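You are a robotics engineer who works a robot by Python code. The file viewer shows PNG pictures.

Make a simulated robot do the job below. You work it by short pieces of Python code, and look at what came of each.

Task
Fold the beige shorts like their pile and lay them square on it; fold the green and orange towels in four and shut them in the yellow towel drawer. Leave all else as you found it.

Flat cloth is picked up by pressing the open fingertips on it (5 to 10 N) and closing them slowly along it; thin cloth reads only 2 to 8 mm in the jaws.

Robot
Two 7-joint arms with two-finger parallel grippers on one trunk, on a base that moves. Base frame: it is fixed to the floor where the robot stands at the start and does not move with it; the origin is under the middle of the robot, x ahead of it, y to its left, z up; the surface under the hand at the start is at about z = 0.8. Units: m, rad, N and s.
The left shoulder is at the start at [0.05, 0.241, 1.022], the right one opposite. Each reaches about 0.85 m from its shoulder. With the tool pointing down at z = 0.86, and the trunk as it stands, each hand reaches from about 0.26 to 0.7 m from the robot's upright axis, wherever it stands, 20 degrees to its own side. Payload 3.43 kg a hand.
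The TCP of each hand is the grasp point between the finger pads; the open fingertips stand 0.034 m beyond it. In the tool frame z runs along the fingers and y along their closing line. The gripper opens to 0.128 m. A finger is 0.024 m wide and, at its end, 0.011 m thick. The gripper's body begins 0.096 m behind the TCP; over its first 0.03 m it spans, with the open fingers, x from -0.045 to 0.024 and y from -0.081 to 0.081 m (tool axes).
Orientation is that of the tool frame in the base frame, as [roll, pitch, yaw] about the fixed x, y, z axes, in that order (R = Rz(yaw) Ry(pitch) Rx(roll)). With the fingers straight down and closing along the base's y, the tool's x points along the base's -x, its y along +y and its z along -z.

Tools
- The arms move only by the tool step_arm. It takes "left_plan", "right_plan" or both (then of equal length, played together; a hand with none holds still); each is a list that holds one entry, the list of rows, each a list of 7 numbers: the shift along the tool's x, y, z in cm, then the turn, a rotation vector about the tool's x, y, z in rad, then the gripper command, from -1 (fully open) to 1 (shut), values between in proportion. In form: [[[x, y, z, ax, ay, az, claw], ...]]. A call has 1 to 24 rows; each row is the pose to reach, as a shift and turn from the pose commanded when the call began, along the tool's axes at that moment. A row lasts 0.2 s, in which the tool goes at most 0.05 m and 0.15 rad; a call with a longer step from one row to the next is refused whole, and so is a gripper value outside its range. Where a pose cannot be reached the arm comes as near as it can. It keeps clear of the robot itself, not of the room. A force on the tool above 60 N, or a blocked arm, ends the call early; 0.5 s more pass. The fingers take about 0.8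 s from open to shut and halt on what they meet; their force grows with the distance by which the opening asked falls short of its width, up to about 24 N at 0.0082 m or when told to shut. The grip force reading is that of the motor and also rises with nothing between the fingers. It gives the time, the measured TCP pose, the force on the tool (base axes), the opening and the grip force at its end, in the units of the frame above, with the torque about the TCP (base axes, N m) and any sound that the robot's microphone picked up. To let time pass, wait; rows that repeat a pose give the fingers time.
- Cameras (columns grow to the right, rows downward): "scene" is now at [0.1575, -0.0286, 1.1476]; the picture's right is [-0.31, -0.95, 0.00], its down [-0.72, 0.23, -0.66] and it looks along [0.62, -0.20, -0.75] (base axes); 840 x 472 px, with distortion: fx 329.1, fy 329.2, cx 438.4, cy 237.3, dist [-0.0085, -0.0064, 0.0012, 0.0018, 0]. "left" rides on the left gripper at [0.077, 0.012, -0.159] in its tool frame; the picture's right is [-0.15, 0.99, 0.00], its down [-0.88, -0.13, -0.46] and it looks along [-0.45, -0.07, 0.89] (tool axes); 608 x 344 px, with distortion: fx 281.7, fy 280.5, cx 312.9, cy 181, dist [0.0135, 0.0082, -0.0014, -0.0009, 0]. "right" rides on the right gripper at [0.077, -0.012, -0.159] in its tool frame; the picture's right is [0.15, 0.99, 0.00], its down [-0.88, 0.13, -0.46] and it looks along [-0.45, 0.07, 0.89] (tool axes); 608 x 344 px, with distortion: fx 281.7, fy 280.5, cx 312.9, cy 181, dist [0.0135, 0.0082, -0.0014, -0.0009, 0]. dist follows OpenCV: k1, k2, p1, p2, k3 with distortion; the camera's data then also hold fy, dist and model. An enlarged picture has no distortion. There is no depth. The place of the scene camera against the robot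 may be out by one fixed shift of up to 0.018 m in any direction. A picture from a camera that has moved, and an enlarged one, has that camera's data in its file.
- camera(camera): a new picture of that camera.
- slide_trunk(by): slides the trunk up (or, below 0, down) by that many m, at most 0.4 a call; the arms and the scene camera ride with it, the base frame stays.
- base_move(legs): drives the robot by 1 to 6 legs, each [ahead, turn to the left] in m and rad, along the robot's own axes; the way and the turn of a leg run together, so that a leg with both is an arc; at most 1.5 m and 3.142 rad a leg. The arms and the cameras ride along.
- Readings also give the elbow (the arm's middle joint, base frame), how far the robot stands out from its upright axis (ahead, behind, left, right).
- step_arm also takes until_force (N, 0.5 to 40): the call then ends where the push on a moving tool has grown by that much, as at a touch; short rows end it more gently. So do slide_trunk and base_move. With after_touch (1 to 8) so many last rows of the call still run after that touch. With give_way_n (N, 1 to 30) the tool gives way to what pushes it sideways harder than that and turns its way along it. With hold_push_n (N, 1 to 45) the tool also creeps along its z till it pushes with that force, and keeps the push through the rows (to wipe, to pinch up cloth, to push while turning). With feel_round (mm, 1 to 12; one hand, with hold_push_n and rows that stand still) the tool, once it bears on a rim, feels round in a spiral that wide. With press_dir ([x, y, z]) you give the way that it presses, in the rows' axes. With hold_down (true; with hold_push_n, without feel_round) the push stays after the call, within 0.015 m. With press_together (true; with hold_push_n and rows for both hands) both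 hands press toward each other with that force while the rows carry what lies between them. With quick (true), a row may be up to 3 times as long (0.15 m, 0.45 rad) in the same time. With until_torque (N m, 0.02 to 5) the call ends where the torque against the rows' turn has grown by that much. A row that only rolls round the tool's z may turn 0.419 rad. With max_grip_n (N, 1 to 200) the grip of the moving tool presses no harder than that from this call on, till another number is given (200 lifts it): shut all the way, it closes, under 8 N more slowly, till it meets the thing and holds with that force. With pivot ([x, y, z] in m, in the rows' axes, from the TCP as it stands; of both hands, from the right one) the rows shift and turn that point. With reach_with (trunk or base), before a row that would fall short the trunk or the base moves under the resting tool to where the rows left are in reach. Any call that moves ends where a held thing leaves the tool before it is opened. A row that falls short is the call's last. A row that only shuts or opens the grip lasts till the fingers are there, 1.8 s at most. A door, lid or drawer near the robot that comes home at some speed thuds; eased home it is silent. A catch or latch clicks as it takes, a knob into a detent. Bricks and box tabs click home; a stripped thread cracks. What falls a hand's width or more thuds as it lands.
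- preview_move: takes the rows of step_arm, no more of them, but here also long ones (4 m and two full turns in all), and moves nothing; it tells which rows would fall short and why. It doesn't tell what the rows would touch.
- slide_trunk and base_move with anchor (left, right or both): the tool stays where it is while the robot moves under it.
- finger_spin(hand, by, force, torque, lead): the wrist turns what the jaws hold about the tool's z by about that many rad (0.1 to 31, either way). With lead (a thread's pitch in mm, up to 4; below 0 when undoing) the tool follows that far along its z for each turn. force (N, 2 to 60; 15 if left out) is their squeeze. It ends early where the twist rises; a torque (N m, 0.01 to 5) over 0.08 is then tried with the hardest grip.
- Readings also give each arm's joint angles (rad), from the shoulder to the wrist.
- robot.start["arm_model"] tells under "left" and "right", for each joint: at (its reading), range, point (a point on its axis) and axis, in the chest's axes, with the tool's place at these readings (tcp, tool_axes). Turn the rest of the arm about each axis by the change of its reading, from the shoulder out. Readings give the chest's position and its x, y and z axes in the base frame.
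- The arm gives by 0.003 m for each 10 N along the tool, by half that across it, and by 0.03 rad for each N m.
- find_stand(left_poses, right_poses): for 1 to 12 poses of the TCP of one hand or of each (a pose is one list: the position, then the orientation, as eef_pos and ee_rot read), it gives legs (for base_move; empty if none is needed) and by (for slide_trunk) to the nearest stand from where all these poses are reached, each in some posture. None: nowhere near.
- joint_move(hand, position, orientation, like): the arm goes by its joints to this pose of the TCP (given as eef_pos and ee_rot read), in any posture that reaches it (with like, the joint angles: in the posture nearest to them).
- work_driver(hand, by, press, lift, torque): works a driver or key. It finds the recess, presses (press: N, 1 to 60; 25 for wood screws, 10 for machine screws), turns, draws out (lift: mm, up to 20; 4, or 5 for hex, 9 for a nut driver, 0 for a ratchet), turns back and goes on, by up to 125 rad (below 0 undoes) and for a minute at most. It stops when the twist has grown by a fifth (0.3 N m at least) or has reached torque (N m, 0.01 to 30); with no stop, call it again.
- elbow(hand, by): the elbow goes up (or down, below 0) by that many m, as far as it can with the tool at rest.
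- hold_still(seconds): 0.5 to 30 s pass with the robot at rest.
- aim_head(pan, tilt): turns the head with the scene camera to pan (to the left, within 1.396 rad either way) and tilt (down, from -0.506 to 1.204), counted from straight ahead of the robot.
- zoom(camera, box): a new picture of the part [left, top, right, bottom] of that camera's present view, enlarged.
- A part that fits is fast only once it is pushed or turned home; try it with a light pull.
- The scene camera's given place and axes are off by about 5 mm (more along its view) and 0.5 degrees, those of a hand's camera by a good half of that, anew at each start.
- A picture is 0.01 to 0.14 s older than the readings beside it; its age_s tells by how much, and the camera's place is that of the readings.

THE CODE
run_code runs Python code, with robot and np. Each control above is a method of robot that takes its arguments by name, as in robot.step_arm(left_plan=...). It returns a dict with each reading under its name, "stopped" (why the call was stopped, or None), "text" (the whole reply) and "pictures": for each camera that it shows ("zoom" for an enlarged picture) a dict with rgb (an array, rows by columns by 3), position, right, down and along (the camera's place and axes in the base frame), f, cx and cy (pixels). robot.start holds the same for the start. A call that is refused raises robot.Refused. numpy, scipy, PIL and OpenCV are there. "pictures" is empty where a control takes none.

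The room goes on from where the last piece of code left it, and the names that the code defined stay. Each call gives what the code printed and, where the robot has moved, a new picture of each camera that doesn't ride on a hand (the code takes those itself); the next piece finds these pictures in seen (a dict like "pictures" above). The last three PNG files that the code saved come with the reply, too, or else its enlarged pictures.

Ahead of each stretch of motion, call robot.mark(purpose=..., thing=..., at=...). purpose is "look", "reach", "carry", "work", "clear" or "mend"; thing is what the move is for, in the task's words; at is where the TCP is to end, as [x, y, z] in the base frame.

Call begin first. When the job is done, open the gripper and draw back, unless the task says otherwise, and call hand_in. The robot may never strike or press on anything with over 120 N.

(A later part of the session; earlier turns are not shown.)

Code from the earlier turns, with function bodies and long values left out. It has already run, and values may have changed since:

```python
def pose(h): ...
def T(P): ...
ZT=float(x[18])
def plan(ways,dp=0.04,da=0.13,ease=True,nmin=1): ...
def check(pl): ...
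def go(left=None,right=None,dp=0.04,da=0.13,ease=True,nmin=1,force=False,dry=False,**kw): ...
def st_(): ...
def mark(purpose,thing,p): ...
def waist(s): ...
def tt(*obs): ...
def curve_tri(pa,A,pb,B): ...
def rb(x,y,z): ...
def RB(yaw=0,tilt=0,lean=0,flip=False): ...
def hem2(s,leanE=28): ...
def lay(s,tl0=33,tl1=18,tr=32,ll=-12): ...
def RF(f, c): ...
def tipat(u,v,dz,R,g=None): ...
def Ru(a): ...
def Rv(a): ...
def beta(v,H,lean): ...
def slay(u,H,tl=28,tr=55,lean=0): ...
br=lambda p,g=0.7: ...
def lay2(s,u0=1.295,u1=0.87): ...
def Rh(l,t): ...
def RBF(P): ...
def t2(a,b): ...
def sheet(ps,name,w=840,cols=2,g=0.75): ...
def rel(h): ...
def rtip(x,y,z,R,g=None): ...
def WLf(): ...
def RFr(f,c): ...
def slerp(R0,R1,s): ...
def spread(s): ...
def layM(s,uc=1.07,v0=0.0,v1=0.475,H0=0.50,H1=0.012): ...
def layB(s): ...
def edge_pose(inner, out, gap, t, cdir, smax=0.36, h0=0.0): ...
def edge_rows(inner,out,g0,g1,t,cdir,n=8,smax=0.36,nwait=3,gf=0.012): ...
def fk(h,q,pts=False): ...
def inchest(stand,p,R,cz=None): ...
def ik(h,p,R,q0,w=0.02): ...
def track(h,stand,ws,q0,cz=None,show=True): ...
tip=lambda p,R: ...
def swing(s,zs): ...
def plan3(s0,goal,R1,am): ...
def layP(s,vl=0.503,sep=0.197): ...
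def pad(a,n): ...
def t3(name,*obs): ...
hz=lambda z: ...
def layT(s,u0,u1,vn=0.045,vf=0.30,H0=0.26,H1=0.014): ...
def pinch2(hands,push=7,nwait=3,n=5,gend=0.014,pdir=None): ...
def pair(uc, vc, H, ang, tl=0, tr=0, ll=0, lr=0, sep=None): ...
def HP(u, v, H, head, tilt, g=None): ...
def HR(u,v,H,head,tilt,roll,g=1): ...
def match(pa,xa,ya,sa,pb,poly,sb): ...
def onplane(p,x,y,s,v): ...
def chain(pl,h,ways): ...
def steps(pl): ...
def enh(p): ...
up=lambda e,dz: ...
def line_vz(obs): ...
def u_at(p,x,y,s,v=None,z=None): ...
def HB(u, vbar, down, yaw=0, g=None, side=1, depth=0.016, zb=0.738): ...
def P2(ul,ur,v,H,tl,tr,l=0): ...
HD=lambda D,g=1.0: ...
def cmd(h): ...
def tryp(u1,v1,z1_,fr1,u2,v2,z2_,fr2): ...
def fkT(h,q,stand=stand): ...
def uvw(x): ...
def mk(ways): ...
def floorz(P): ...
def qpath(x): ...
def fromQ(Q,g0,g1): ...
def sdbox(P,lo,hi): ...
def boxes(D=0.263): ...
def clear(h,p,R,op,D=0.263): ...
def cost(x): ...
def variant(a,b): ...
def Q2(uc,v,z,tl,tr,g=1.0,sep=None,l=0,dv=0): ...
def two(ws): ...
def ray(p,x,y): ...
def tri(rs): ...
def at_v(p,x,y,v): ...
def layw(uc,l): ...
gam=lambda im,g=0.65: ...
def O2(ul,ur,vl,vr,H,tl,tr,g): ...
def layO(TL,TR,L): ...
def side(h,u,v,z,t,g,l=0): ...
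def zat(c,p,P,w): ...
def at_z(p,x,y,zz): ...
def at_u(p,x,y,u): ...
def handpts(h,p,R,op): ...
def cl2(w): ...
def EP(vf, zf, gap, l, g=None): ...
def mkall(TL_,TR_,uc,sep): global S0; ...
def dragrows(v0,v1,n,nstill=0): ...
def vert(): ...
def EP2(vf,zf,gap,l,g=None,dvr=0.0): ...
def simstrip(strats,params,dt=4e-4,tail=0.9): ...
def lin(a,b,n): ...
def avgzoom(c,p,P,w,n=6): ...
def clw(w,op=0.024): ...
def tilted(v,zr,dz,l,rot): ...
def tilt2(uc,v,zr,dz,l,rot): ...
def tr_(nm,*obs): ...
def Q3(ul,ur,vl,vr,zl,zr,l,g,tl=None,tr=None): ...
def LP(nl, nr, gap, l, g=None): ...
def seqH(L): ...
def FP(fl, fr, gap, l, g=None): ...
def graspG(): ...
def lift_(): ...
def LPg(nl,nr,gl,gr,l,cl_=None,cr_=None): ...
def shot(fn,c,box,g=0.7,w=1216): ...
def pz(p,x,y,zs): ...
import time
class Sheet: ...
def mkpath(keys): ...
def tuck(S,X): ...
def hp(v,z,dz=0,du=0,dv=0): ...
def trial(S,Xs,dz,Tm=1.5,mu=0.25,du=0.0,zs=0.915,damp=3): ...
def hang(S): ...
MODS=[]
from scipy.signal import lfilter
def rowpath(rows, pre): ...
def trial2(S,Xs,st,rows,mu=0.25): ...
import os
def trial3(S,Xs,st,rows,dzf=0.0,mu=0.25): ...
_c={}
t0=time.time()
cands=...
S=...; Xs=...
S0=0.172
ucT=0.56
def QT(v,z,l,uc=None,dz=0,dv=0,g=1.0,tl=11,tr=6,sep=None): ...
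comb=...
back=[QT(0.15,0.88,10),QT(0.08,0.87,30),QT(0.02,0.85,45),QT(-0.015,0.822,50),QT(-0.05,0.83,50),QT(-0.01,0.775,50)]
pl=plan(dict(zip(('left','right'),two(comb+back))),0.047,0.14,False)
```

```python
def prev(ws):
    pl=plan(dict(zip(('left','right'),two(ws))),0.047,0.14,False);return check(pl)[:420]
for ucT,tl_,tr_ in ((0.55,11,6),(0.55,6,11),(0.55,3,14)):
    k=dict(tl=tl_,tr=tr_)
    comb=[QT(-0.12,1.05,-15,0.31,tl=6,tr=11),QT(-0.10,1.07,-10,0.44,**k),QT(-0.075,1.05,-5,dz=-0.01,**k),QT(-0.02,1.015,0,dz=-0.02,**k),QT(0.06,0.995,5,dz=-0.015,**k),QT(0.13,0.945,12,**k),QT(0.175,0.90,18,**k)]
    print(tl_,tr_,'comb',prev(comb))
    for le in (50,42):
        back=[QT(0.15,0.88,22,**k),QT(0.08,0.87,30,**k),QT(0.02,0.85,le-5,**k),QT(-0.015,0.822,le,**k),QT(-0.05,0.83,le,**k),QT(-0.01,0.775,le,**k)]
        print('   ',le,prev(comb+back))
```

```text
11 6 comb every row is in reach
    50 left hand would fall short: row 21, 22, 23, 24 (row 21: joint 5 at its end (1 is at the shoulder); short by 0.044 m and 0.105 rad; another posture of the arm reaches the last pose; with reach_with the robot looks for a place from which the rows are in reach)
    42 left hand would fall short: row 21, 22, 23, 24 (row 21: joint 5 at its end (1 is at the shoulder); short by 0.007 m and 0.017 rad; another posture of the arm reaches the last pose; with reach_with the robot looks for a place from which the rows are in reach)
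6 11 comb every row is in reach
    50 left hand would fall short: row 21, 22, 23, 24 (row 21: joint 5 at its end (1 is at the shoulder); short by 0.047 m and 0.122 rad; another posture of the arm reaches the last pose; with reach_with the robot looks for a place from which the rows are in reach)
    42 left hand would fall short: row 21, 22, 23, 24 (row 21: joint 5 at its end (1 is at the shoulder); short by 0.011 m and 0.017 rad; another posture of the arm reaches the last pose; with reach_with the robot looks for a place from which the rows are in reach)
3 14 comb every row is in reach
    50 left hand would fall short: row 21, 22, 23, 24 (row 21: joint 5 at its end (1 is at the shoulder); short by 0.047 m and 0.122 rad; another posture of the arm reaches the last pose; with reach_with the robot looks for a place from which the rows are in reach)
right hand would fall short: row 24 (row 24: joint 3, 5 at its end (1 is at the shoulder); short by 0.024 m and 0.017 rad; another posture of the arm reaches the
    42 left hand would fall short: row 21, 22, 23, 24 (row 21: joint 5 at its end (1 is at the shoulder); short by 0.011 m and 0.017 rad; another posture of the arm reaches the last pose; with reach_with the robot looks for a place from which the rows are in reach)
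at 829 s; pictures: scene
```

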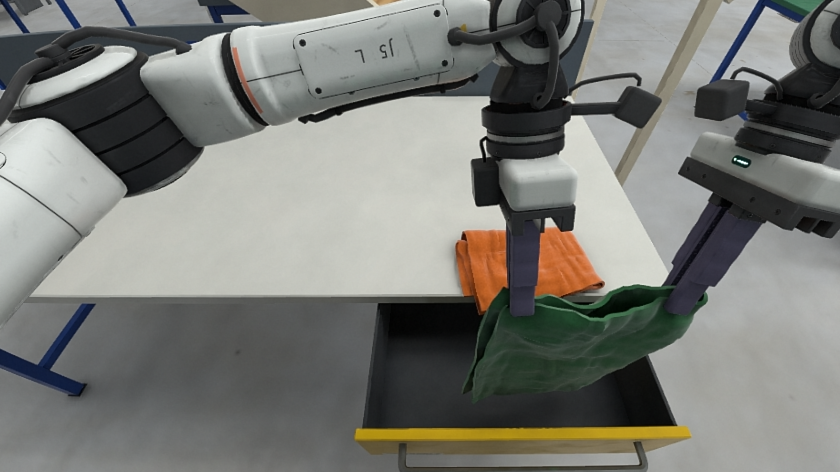

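```python
am=robot.start['arm_model']
print({k:(v if k!='joints' else None) for k,v in am['left'].items()} if isinstance(am['left'],dict) else am['left'])
try: print([j['range'] for j in am['left']['joints']],[j['range'] for j in am['right']['joints']])
except Exception as e: print(e)
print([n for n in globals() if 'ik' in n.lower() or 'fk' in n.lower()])
for ucT,tl_,tr_ in ((0.55,20,0),(0.55,28,0)):
    k=dict(tl=tl_,tr=tr_)
    comb=[QT(-0.12,1.05,-15,0.31,tl=6,tr=11),QT(-0.10,1.07,-10,0.44,tl=11,tr=6),QT(-0.075,1.05,-5,dz=-0.01,tl=11,tr=6),QT(-0.02,1.015,0,dz=-0.02,tl=11,tr=6),QT(0.06,0.995,5,dz=-0.015,tl=11,tr=6),QT(0.13,0.945,12,tl=11,tr=6),QT(0.175,0.90,18,tl=11,tr=6)]
    for le in (50,45):
        back=[QT(0.15,0.88,22,**k),QT(0.08,0.87,30,**k),QT(0.02,0.85,le-5,**k),QT(-0.015,0.822,le,**k),QT(-0.05,0.83,le,**k),QT(-0.01,0.775,le,**k)]
        print(tl_,'   ',le,prev(comb+back))
```

```text
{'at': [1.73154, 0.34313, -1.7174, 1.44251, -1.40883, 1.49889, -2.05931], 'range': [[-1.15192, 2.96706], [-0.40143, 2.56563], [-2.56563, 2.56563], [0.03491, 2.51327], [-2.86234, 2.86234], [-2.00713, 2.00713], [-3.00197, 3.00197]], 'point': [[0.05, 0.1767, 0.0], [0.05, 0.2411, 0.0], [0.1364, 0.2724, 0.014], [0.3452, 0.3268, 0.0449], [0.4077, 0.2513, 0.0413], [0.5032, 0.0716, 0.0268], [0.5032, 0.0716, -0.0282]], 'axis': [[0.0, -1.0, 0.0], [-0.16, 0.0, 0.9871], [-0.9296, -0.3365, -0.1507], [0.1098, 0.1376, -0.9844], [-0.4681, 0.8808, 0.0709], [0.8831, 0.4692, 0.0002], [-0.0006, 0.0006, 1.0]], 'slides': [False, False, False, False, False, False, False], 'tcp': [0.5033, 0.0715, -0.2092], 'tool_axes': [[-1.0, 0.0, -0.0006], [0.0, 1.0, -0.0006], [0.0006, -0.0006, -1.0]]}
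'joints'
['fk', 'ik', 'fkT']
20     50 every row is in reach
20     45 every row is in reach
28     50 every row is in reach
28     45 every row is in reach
at 829 s; pictures: scene
```

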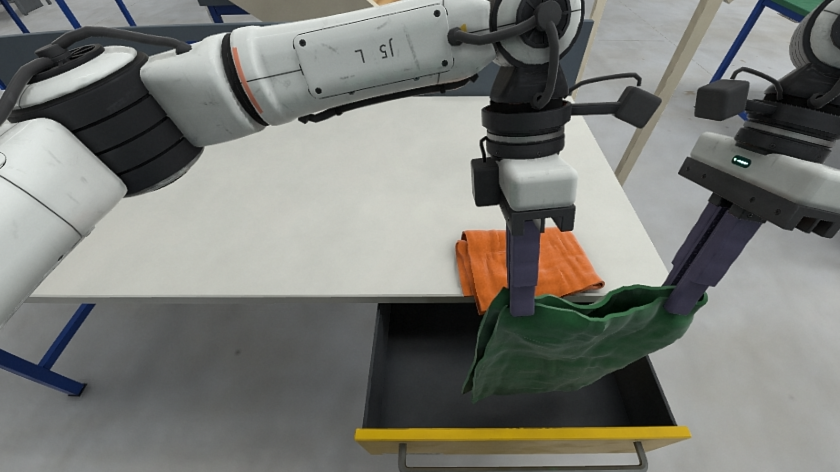

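```python
ucT=0.555;k=dict(tl=10,tr=7)
comb=[QT(-0.135,1.045,-15,0.31,tl=6,tr=11),QT(-0.13,1.07,-10,0.43,tl=8,tr=9),QT(-0.10,1.055,-5,0.545,dz=-0.005,**k),QT(-0.03,1.02,0,dz=-0.018,**k),QT(0.055,0.995,5,dz=-0.012,**k),QT(0.12,0.95,11,**k),QT(0.16,0.908,16,**k)]
mark('work','green towel',comb[-1][0][0])
go(*two(comb),dp=0.025,dry=True)
r=go(*two(comb),dp=0.025)
st_()
zl2=shot('l.png','left',[100,0,608,290]);zr2=shot('r.png','right',[0,0,508,290]);zs2=shot('s.png','scene',[240,160,600,380])
```

```text
25 rows: every row is in reach
t 835.1 stand [ 0.4458 -0.463   0.0044] chest z 1.2141
  left tip [0.6525 0.1603 0.9061] F [-1.0, -2.0, 0.5] open 0.0052 ff 23.9 q [1.328, 0.656, -1.339, 1.347, -1.81, 1.278, -0.929]
  right tip [0.4609 0.1609 0.9062] F [-1.6, 0.7, 0.0] open 0.0049 ff 24.0 q [1.508, 0.047, -1.637, 0.997, -1.752, 1.22, -0.602]
at 836 s; pictures: scene, l.png, r.png, s.png
```

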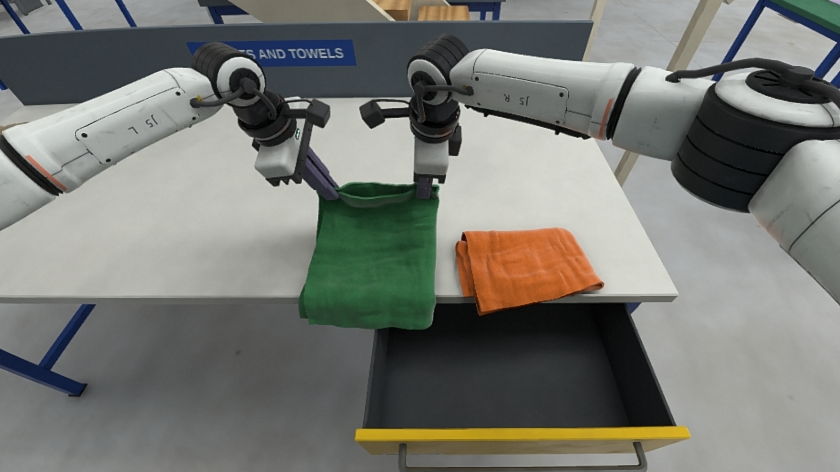

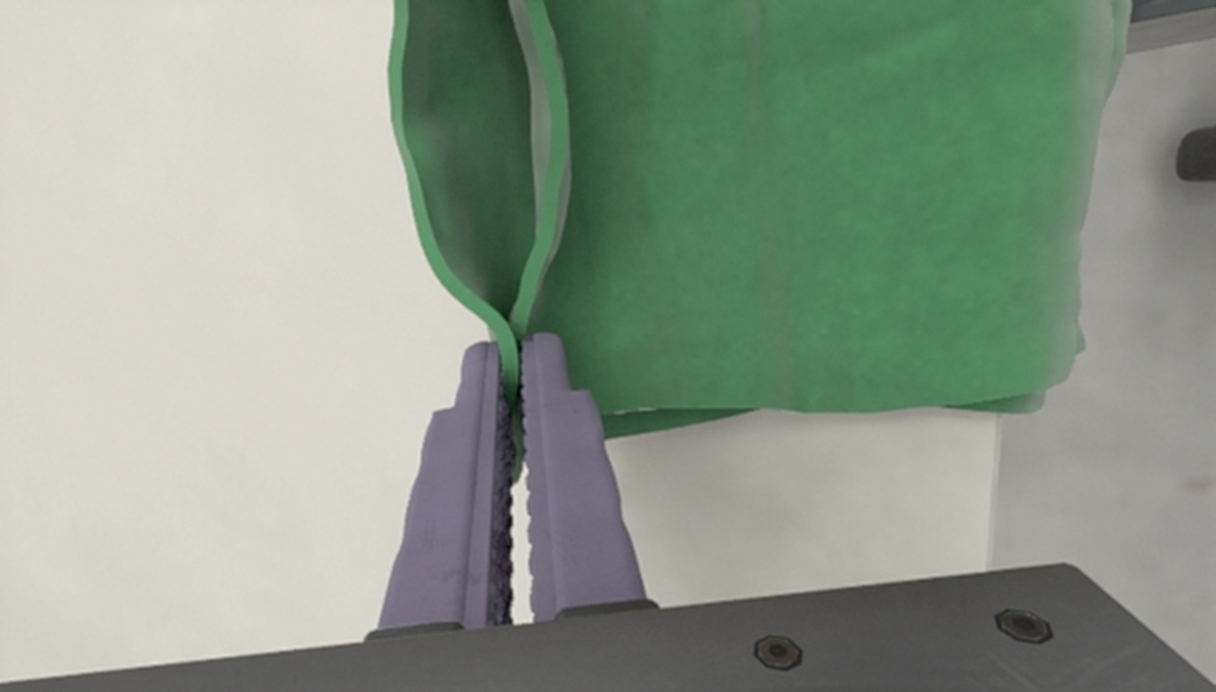

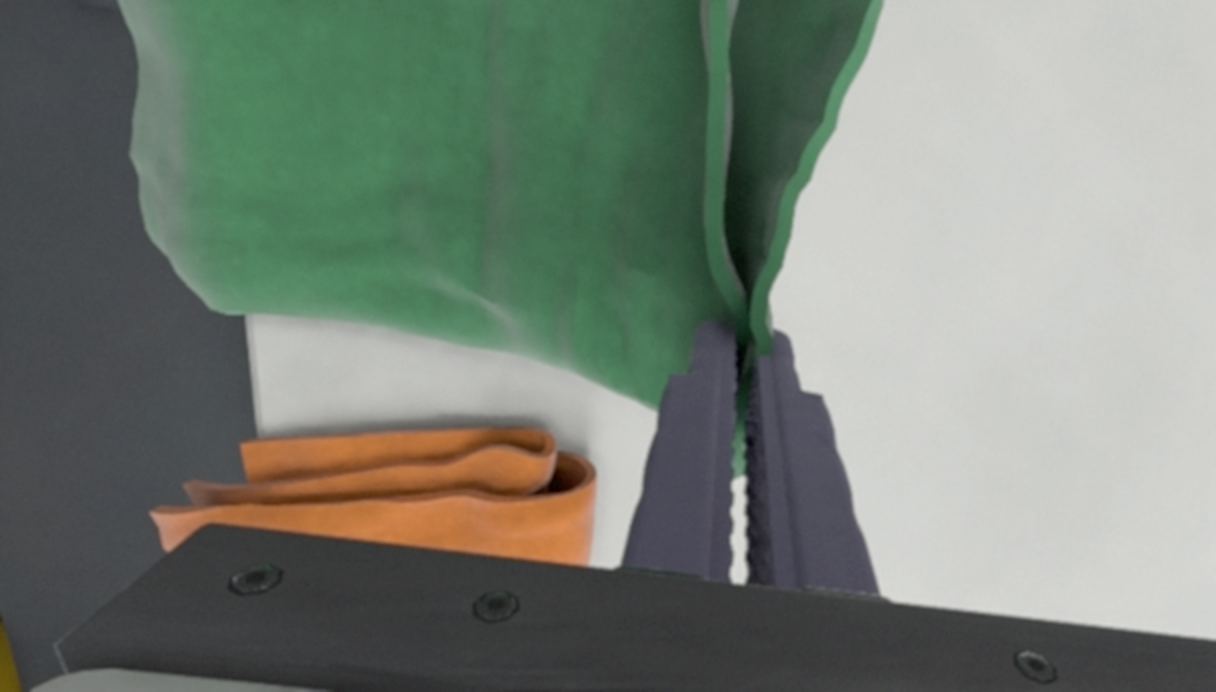

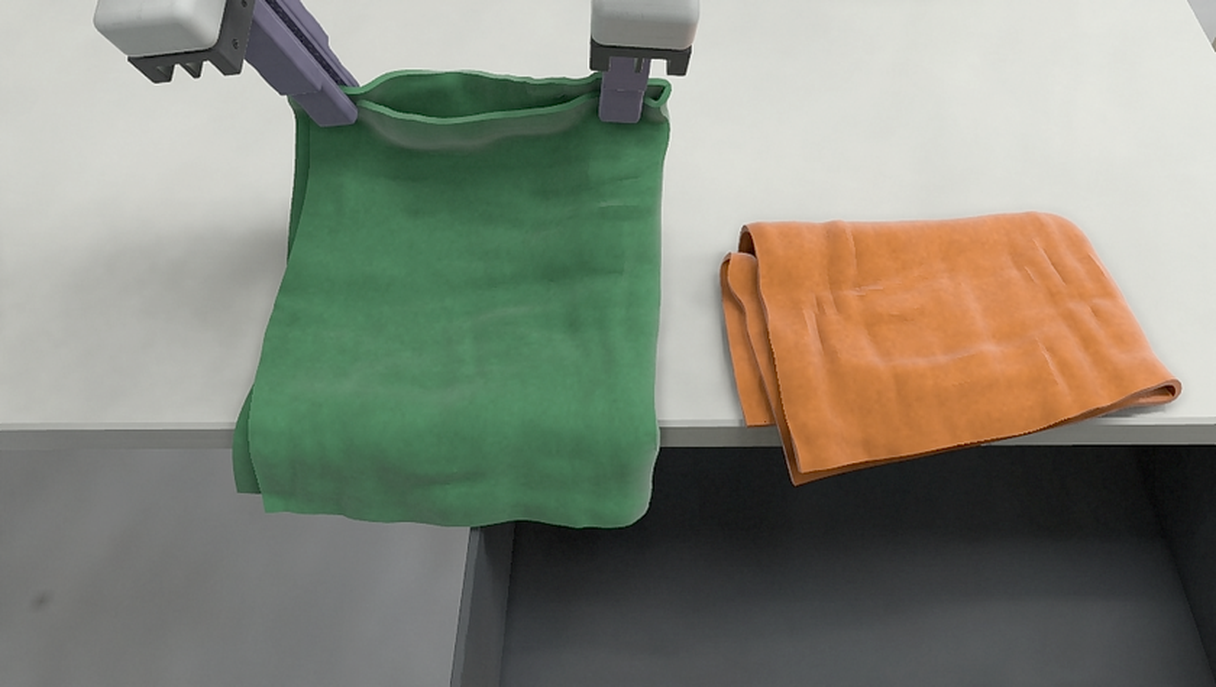

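```python
def tr2(a,b):
    t_=tri([(a[0],a[1]*a[0]['sc'],a[2]*a[0]['sc']),(b[0],b[1]*b[0]['sc'],b[2]*b[0]['sc'])]);return T(t_[0]).round(4),round(float(t_[1][0]),4)
print('near-left',tr2((zs2,265,512),(zl2,1084,348)))
print('far-left',tr2((zs2,237,492),(zl2,1043,408)))
for q in [(265,512),(237,492),(400,522),(470,527),(530,521),(600,527),(635,522),(650,500)]: print('S',q,pz(zs2,*q,(0.745,0.76,0.775)))
for q in [(130,150),(148,230),(215,308)]: print('R',q,pz(zr2,*q,(0.745,0.76,0.79)))
print('edge',pz(zs2,150,423,(ZT,)),pz(zs2,700,420,(ZT,)))
print('sides',pz(zs2,250,400,(0.806,)),pz(zs2,236,420,(0.803,)),pz(zs2,657,400,(0.806,)))
print('orange',[pz(zs2,*q,(zz,)) for q,zz in (((748,426),0.803),((795,484),0.80),((802,473),0.805),((1178,385),0.815),((745,228),0.82),((722,258),0.815),((1050,215),0.82))])
```

```text
near-left (array([ 0.6827, -0.0396,  0.7688]), 0.0011)
far-left (array([ 0.7055, -0.0266,  0.7687]), 0.0014)
S (265, 512) [array([ 0.694, -0.028,  0.745]), array([ 0.688, -0.035,  0.76 ]), array([ 0.681, -0.043,  0.775])]
S (237, 492) [array([ 0.715, -0.015,  0.745]), array([ 0.708, -0.022,  0.76 ]), array([ 0.701, -0.03 ,  0.775])]
S (400, 522) [array([ 0.61 , -0.035,  0.745]), array([ 0.605, -0.042,  0.76 ]), array([ 0.601, -0.049,  0.775])]
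S (470, 527) [array([ 0.566, -0.039,  0.745]), array([ 0.563, -0.046,  0.76 ]), array([ 0.56 , -0.053,  0.775])]
S (530, 521) [array([ 0.53 , -0.035,  0.745]), array([ 0.528, -0.042,  0.76 ]), array([ 0.526, -0.049,  0.775])]
S (600, 527) [array([ 0.487, -0.039,  0.745]), array([ 0.486, -0.046,  0.76 ]), array([ 0.485, -0.053,  0.775])]
S (635, 522) [array([ 0.466, -0.036,  0.745]), array([ 0.465, -0.043,  0.76 ]), array([ 0.465, -0.05 ,  0.775])]
S (650, 500) [array([ 0.457, -0.022,  0.745]), array([ 0.457, -0.029,  0.76 ]), array([ 0.456, -0.036,  0.775])]
R (130, 150) [array([ 0.494, -0.051,  0.745]), array([ 0.496, -0.044,  0.76 ]), array([ 0.498, -0.032,  0.79 ])]
R (148, 230) [array([ 0.464, -0.049,  0.745]), array([ 0.466, -0.042,  0.76 ]), array([ 0.471, -0.03 ,  0.79 ])]
R (215, 308) [array([ 0.433, -0.028,  0.745]), array([ 0.436, -0.023,  0.76 ]), array([ 0.444, -0.012,  0.79 ])]
edge [array([0.754, 0.003, 0.799])] [array([0.426, 0.003, 0.799])]
sides [array([0.695, 0.014, 0.806])] [array([0.701, 0.003, 0.803])] [array([0.452, 0.013, 0.806])]
orange [[array([ 0.398, -0.004,  0.803])], [array([ 0.374, -0.039,  0.8  ])], [array([ 0.37 , -0.035,  0.805])], [array([0.144, 0.015, 0.815])], [array([0.394, 0.136, 0.82 ])], [array([0.41 , 0.114, 0.815])], [array([0.189, 0.146, 0.82 ])]]
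at 836 s; pictures: none, as the robot has not moved
```

```python
w=Q3(0.655,0.478,0.168,0.182,0.917,0.922,22,1.0,12,5)
mark('work','green towel',w[0][0])
go(*two([w]),dp=0.01,dry=True)
r=go(*two([w]),dp=0.01,nmin=4)
st_()
zl2=shot('l.png','left',[100,0,608,290]);zr2=shot('r.png','right',[0,0,508,290]);zs2=shot('s.png','scene',[270,220,490,350])
```

```text
3 rows: every row is in reach
t 836.7 stand [ 0.4458 -0.463   0.0044] chest z 1.2141
  left tip [0.6671 0.1688 0.9145] F [-0.7, -3.2, -0.9] open 0.0052 ff 23.7 q [1.297, 0.75, -1.316, 1.442, -1.845, 1.175, -0.944]
  right tip [0.4729 0.1823 0.9214] F [-0.6, 0.7, -0.1] open 0.0049 ff 24.4 q [1.536, -0.002, -1.669, 0.969, -1.829, 1.19, -0.545]
at 837 s; pictures: scene, l.png, r.png, s.png
```

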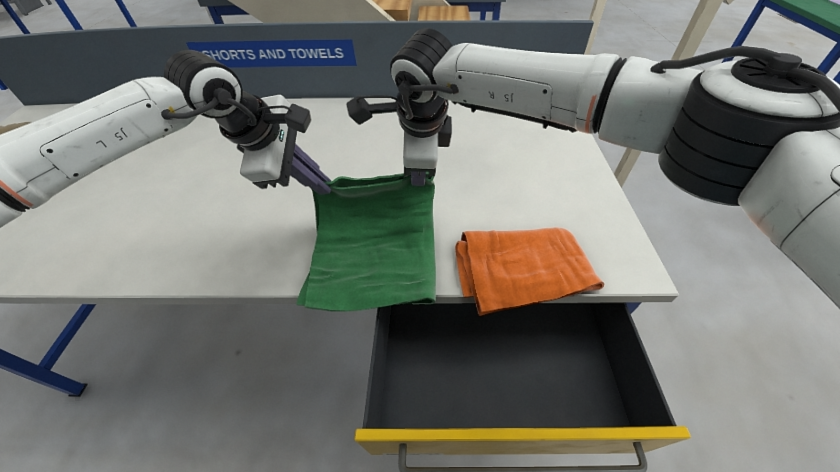

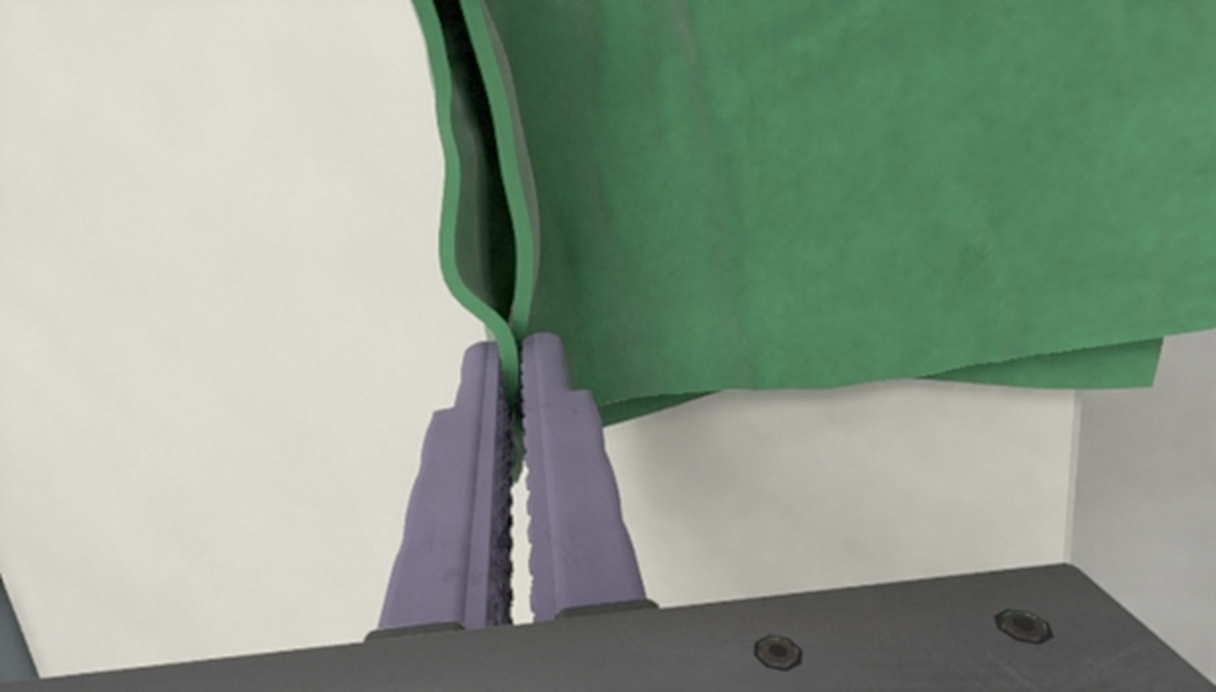

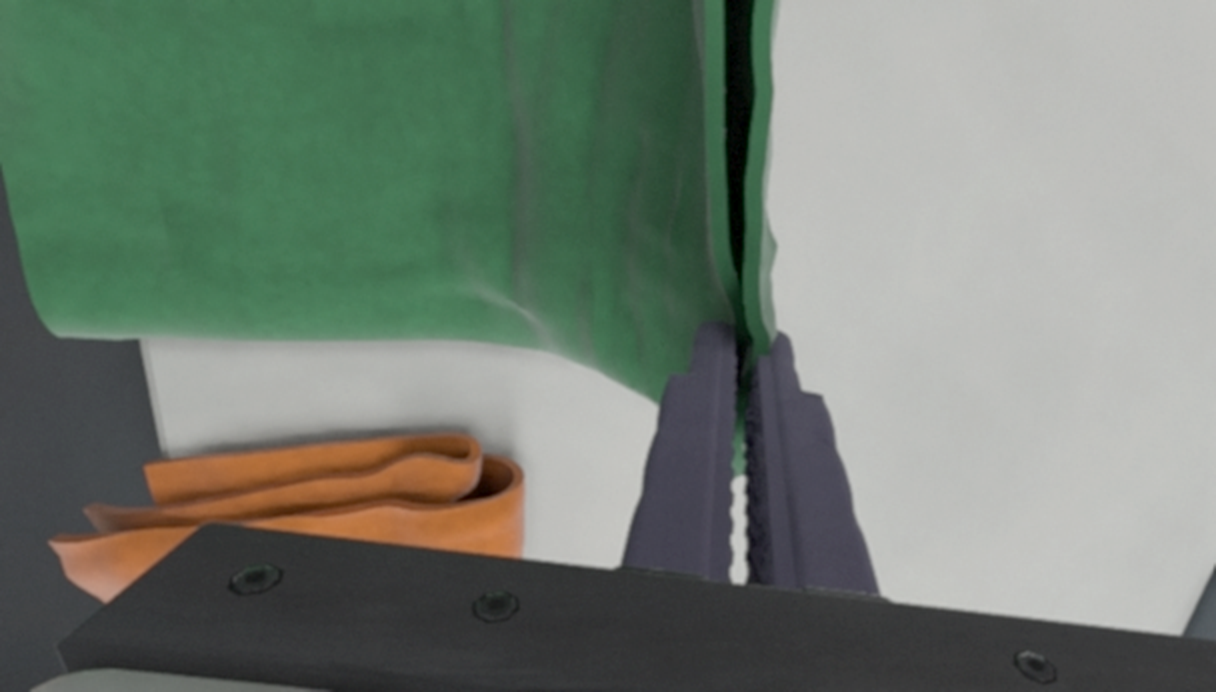

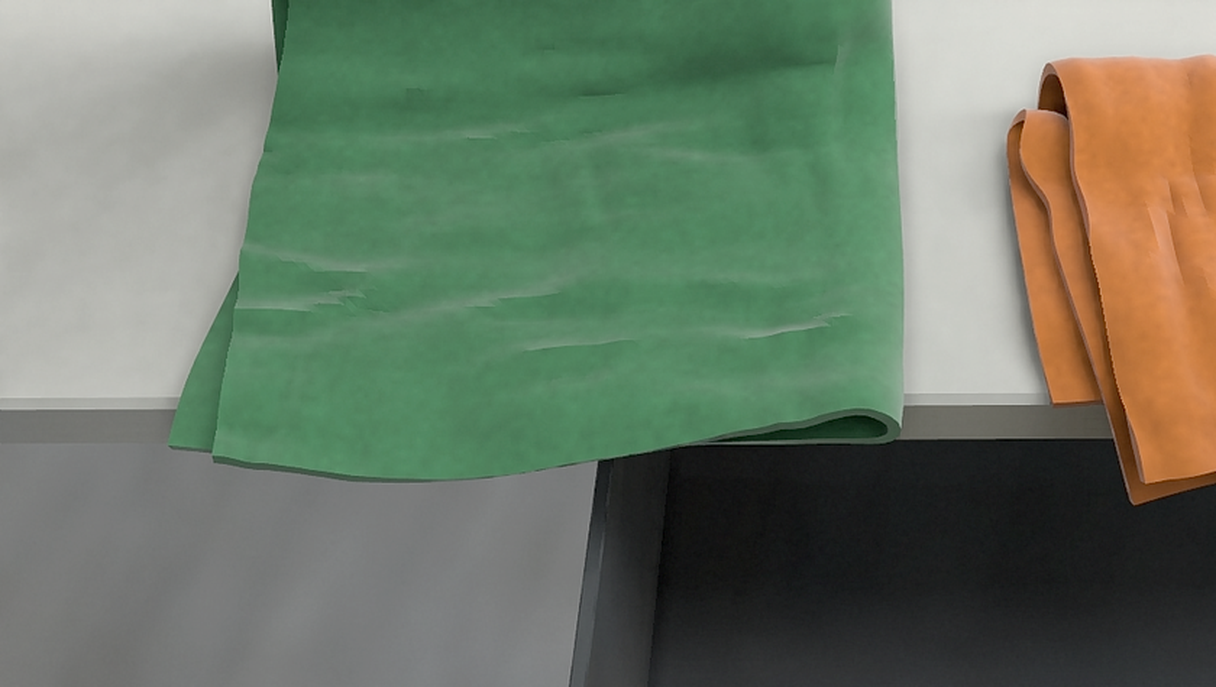

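```python
print('far-left',tr2((zs2,168,447),(zl2,1152,386)))
print('right',tr2((zs2,900,428),(zr2,52,330)))
for q in [(168,447),(213,460),(300,472),(400,482),(500,477),(600,460),(700,445),(800,443),(885,441)]: print('S',q,pz(zs2,*q,(0.795,0.80,0.805)))
for q in [(800,420),(855,408)]: print('S top',q,pz(zs2,*q,(0.81,0.815)))
print('edge',pz(zs2,100,400,(ZT,)),pz(zs2,1000,395,(ZT,)))
for q in [(0,160),(25,285),(52,330),(140,340),(540,350)]: print('R',q,pz(zr2,*q,(0.805,0.812)))
zt=shot('s.png','scene',[290,150,460,240])
zl3=shot('l.png','left',[250,80,400,230],w=700);zr3=shot('r.png','right',[240,80,390,230],w=700)
```

```text
far-left (array([ 0.6989, -0.0203,  0.8071]), 0.0007)
right (array([ 0.4505, -0.0178,  0.8135]), 0.0015)
S (168, 447) [array([ 0.706, -0.014,  0.795]), array([ 0.703, -0.016,  0.8  ]), array([ 0.701, -0.019,  0.805])]
S (213, 460) [array([ 0.689, -0.019,  0.795]), array([ 0.686, -0.021,  0.8  ]), array([ 0.684, -0.024,  0.805])]
S (300, 472) [array([ 0.658, -0.024,  0.795]), array([ 0.656, -0.026,  0.8  ]), array([ 0.654, -0.029,  0.805])]
S (400, 482) [array([ 0.623, -0.028,  0.795]), array([ 0.621, -0.03 ,  0.8  ]), array([ 0.619, -0.033,  0.805])]
S (500, 477) [array([ 0.589, -0.026,  0.795]), array([ 0.587, -0.029,  0.8  ]), array([ 0.586, -0.031,  0.805])]
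S (600, 460) [array([ 0.555, -0.02 ,  0.795]), array([ 0.554, -0.022,  0.8  ]), array([ 0.553, -0.025,  0.805])]
S (700, 445) [array([ 0.521, -0.014,  0.795]), array([ 0.521, -0.017,  0.8  ]), array([ 0.52 , -0.02 ,  0.805])]
S (800, 443) [array([ 0.487, -0.014,  0.795]), array([ 0.486, -0.016,  0.8  ]), array([ 0.486, -0.019,  0.805])]
S (885, 441) [array([ 0.457, -0.013,  0.795]), array([ 0.457, -0.016,  0.8  ]), array([ 0.457, -0.019,  0.805])]
S top (800, 420) [array([ 0.486, -0.013,  0.81 ]), array([ 0.485, -0.016,  0.815])]
S top (855, 408) [array([ 0.467, -0.009,  0.81 ]), array([ 0.467, -0.011,  0.815])]
edge [array([0.733, 0.003, 0.799])] [array([0.417, 0.002, 0.799])]
R (0, 160) [array([ 0.501, -0.023,  0.805]), array([ 0.502, -0.02 ,  0.812])]
R (25, 285) [array([ 0.462, -0.025,  0.805]), array([ 0.463, -0.022,  0.812])]
R (52, 330) [array([ 0.446, -0.021,  0.805]), array([ 0.449, -0.018,  0.812])]
R (140, 340) [array([0.444, 0.002, 0.805]), array([0.446, 0.005, 0.812])]
R (540, 350) [array([0.443, 0.141, 0.805]), array([0.446, 0.14 , 0.812])]
at 837 s; pictures: s.png, l.png, r.png
```

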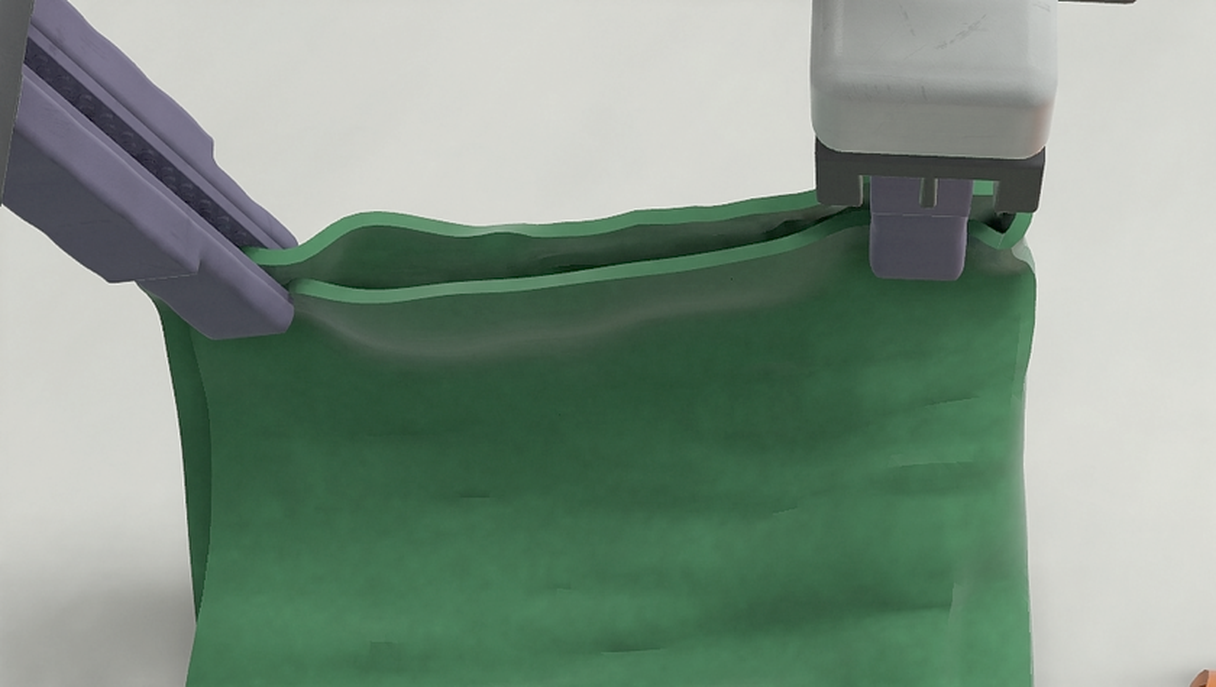

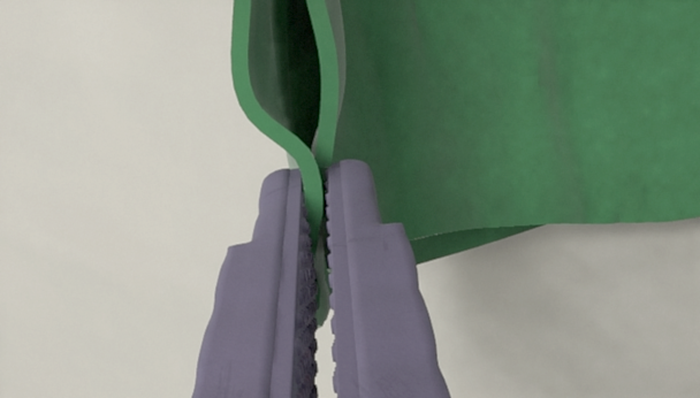

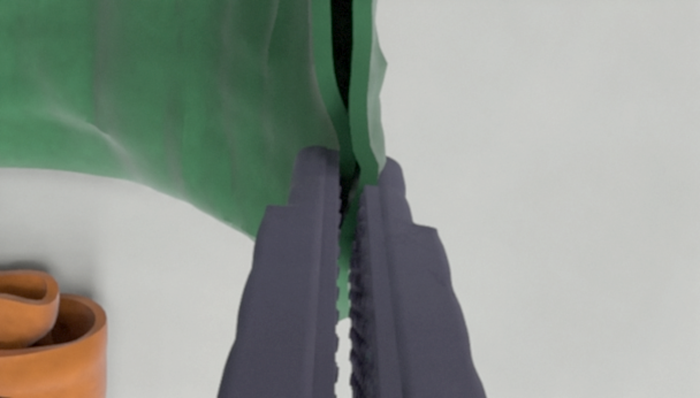

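```python
UL,UR=0.662,0.483;TL,TR=18,2
fb=[Q3(0.658,0.480,0.162,0.172,0.885,0.888,27,1.0,13,5),Q3(0.660,0.482,0.115,0.125,0.865,0.868,34,1.0,15,4),Q3(UL,UR,0.055,0.066,0.848,0.851,42,1.0,17,3),Q3(UL,UR,0.004,0.015,0.831,0.835,48,1.0)]
mark('work','green towel',fb[-1][0][0])
go(*two(fb),dp=0.018,dry=True)
r=go(*two(fb),dp=0.018)
st_()
zl2=shot('l.png','left',[100,0,520,240]);zr2=shot('r.png','right',[90,0,510,240]);zs2=shot('s.png','scene',[250,190,510,350])
```

```text
13 rows: every row is in reach
t 840.4 stand [ 0.4459 -0.463   0.0044] chest z 1.2131
  left tip [0.6735 0.0071 0.8288] F [-1.5, -3.6, 0.1] open 0.0052 ff 23.8 q [-0.106, 1.016, -0.489, 2.19, -2.854, 0.667, -0.684]
  right tip [0.4815 0.0159 0.8352] F [-1.4, 2.1, 0.1] open 0.0049 ff 24.0 q [1.367, 0.026, -2.053, 1.817, -2.707, 1.501, 0.522]
at 841 s; pictures: scene, l.png, r.png, s.png
```

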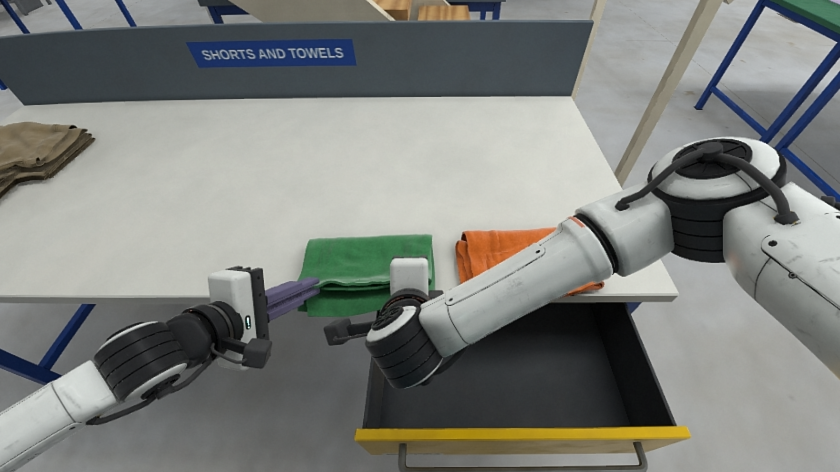

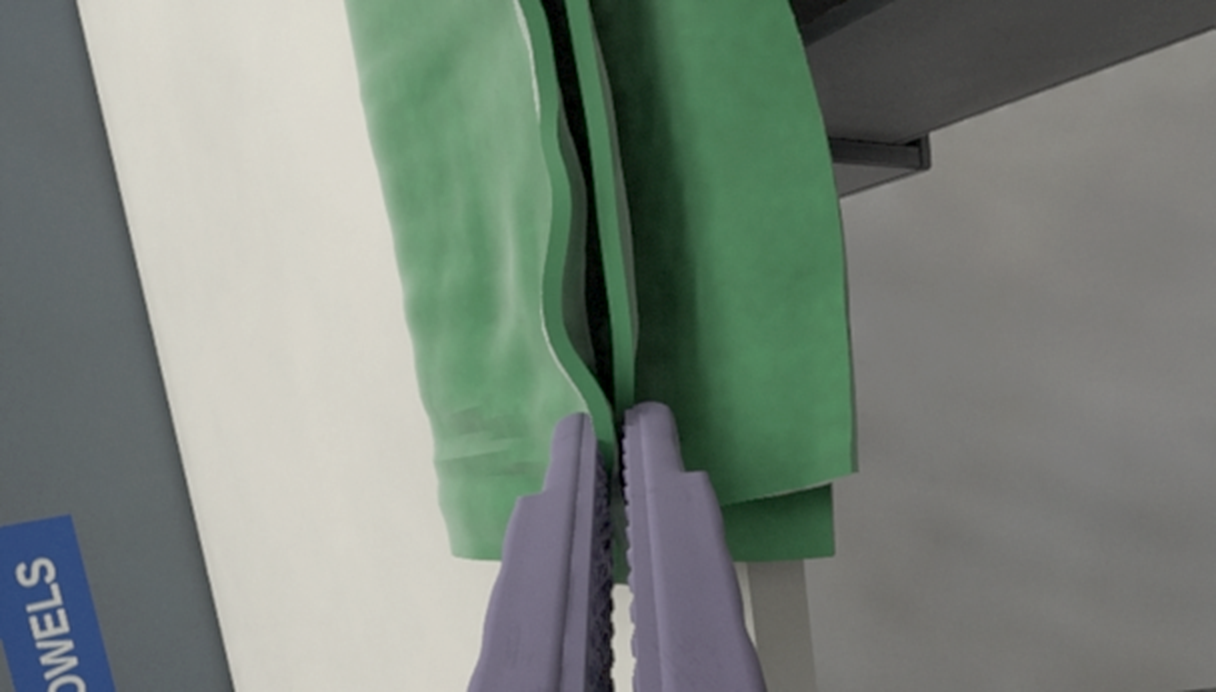

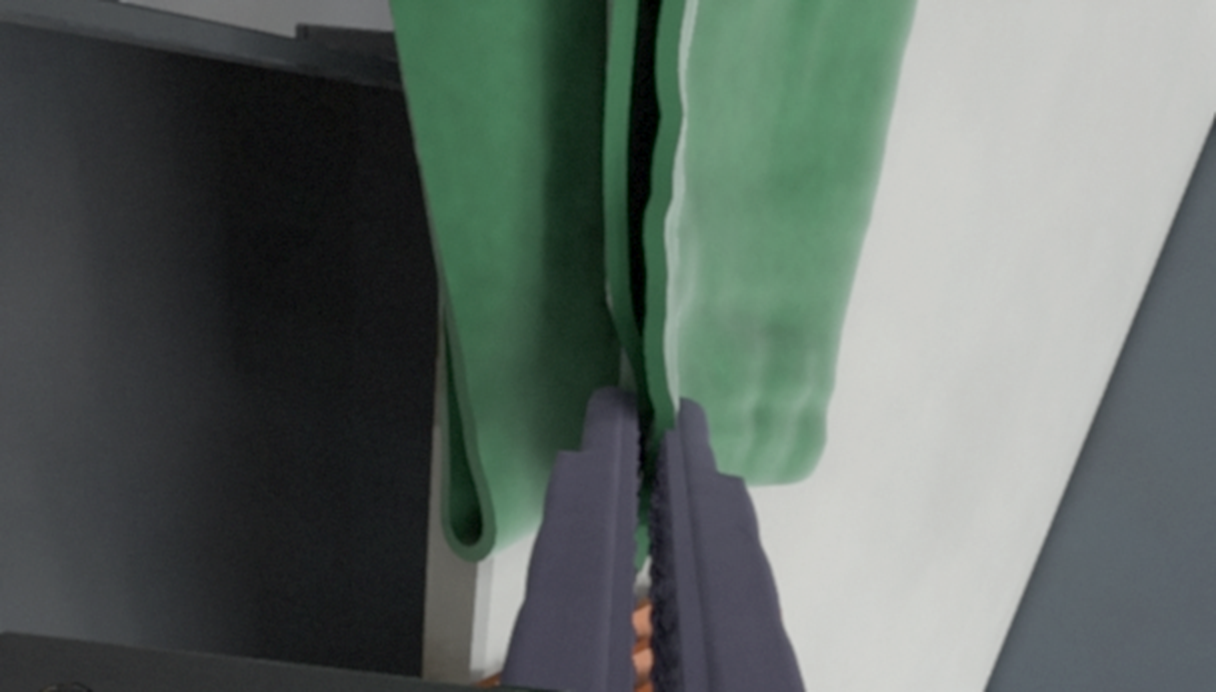

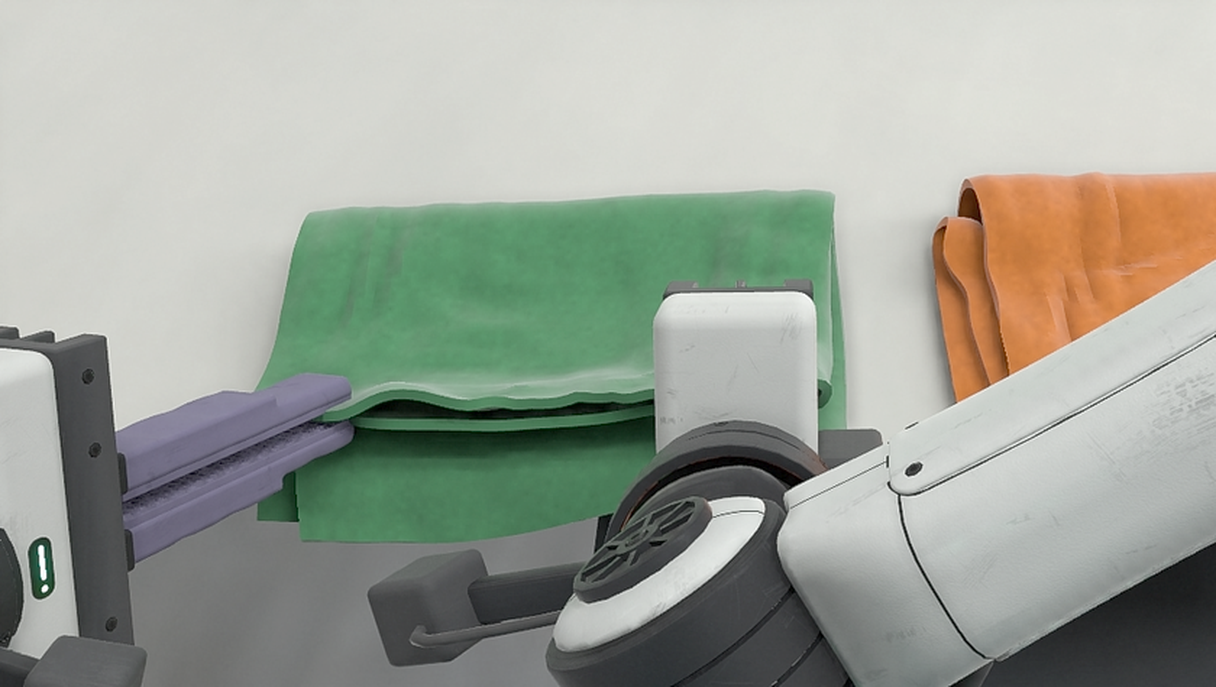

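```python
print('tips',T(tip(*pose('left'))),T(tip(*pose('right'))))
print('near-left',tr2((zs2,301,539),(zl2,857,471)))
print('far-left',tr2((zs2,258,519),(zl2,833,555)))
print('fold-left',tr2((zs2,305,215),(zl2,452,555)),pz(zs2,305,215,(0.82,)),pz(zs2,830,193,(0.82,)))
for q in [(301,539),(400,542),(480,538),(550,526),(610,513)]: print('S',q,pz(zs2,*q,(0.79,0.795,0.80)))
for q in [(390,0),(420,170),(440,280),(445,500),(470,560)]: print('R',q,pz(zr2,*q,(0.795,0.80,0.805)))
for q in [(790,0),(825,130),(845,280),(857,471)]: print('L',q,pz(zl2,*q,(0.79,0.795,0.80)))
print('top inner',pz(zs2,360,428,(0.833,)),pz(zs2,500,430,(0.833,)),pz(zs2,640,416,(0.84,)),'outer',pz(zs2,330,415,(0.845,)),pz(zs2,500,405,(0.84,)),pz(zs2,640,398,(0.845,)),'spine',pz(zs2,830,395,(0.845,)))
```

```text
tips [0.6621 0.0043 0.8312] [0.4834 0.0158 0.8352]
near-left (array([ 0.6775, -0.0375,  0.7936]), 0.0022)
far-left (array([ 0.7008, -0.0245,  0.7881]), 0.0016)
fold-left (array([0.6999, 0.1063, 0.8342]), 0.0009) [array([0.708, 0.119, 0.82 ])] [array([0.46, 0.13, 0.82])]
S (301, 539) [array([ 0.681, -0.034,  0.79 ]), array([ 0.679, -0.036,  0.795]), array([ 0.676, -0.039,  0.8  ])]
S (400, 542) [array([ 0.639, -0.035,  0.79 ]), array([ 0.637, -0.038,  0.795]), array([ 0.635, -0.04 ,  0.8  ])]
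S (480, 538) [array([ 0.606, -0.034,  0.79 ]), array([ 0.604, -0.036,  0.795]), array([ 0.603, -0.039,  0.8  ])]
S (550, 526) [array([ 0.577, -0.028,  0.79 ]), array([ 0.576, -0.031,  0.795]), array([ 0.575, -0.034,  0.8  ])]
S (610, 513) [array([ 0.552, -0.022,  0.79 ]), array([ 0.551, -0.025,  0.795]), array([ 0.55 , -0.028,  0.8  ])]
R (390, 0) [array([ 0.566, -0.032,  0.795]), array([ 0.566, -0.035,  0.8  ]), array([ 0.565, -0.038,  0.805])]
R (420, 170) [array([ 0.536, -0.024,  0.795]), array([ 0.537, -0.027,  0.8  ]), array([ 0.537, -0.031,  0.805])]
R (440, 280) [array([ 0.513, -0.018,  0.795]), array([ 0.514, -0.021,  0.8  ]), array([ 0.515, -0.025,  0.805])]
R (445, 500) [array([ 0.455, -0.013,  0.795]), array([ 0.458, -0.017,  0.8  ]), array([ 0.461, -0.02 ,  0.805])]
R (470, 560) [array([ 0.434, -0.003,  0.795]), array([ 0.438, -0.007,  0.8  ]), array([ 0.441, -0.011,  0.805])]
L (790, 0) [array([ 0.566, -0.031,  0.79 ]), array([ 0.569, -0.035,  0.795]), array([ 0.571, -0.039,  0.8  ])]
L (825, 130) [array([ 0.597, -0.037,  0.79 ]), array([ 0.598, -0.041,  0.795]), array([ 0.6  , -0.044,  0.8  ])]
L (845, 280) [array([ 0.631, -0.039,  0.79 ]), array([ 0.631, -0.042,  0.795]), array([ 0.632, -0.046,  0.8  ])]
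L (857, 471) [array([ 0.677, -0.037,  0.79 ]), array([ 0.676, -0.041,  0.795]), array([ 0.675, -0.045,  0.8  ])]
top inner [array([ 0.65 , -0.006,  0.833])] [array([ 0.593, -0.007,  0.833])] [array([ 0.535, -0.006,  0.84 ])] outer [array([ 0.659, -0.007,  0.845])] [array([0.593, 0.   , 0.84 ])] [array([ 0.535, -0.   ,  0.845])] spine [array([0.458, 0.001, 0.845])]
at 841 s; pictures: none, as the robot has not moved
```

```python
def seqG(L):
    a=Q3(UL+0.002,UR,-0.021,0.001,0.826,0.830,L,1.0)
    return [a,LP((-0.052,0.82),(-0.036,0.824),0.05,L),LP((-0.053,0.78),(-0.034,0.785),0.08,L),LP((-0.013,0.766),(-0.006,0.782),0.08,L),LP((-0.008,0.80),(0.0,0.806),0.08,L),LP((-0.008,0.802),(0.0,0.808),0.012,L)]
for TL,TR,L in ((22,2,48),(24,0,48),(26,0,50),(22,2,44)):
    print(TL,TR,L,prev(seqG(L)))
```

```text
22 2 48 every row is in reach
24 0 48 every row is in reach
26 0 50 every row is in reach
22 2 44 every row is in reach
at 845 s; pictures: scene
```

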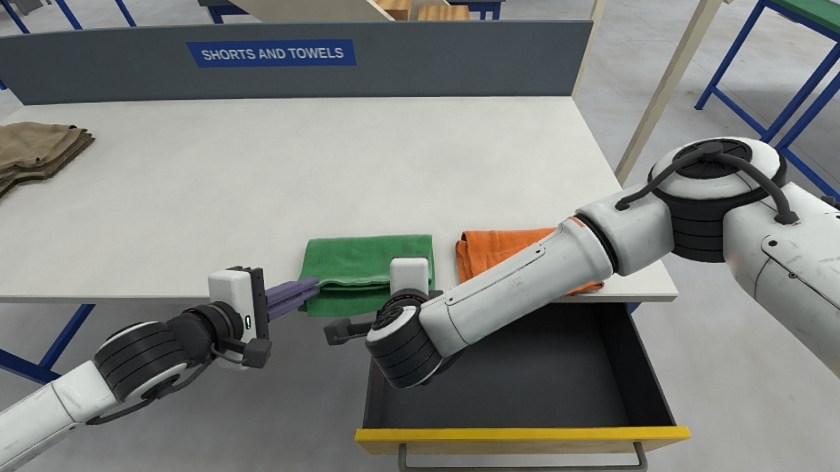

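```python
TL,TR=21,2
w=Q3(UL+0.003,UR,-0.021,0.001,0.826,0.831,48,1.0)
mark('work','green towel',w[0][0])
r=go(*two([w]),dp=0.008)
st_()
zl2=shot('l.png','left',[100,0,520,240]);zr2=shot('r.png','right',[90,0,510,240]);zs2=shot('s.png','scene',[250,190,510,350])
```

```text
t 845.9 stand [ 0.4458 -0.4629  0.0044] chest z 1.2146
  left tip [ 0.676  -0.0175  0.8237] F [-0.7, -3.2, 0.1] open 0.0052 ff 24.4 q [-0.297, 1.005, -0.344, 2.215, -2.812, 0.578, -0.782]
  right tip [0.4818 0.0015 0.8303] F [-1.2, 2.8, 1.0] open 0.0049 ff 24.1 q [1.346, 0.014, -2.068, 1.838, -2.723, 1.532, 0.55]
at 846 s; pictures: scene, l.png, r.png, s.png
```

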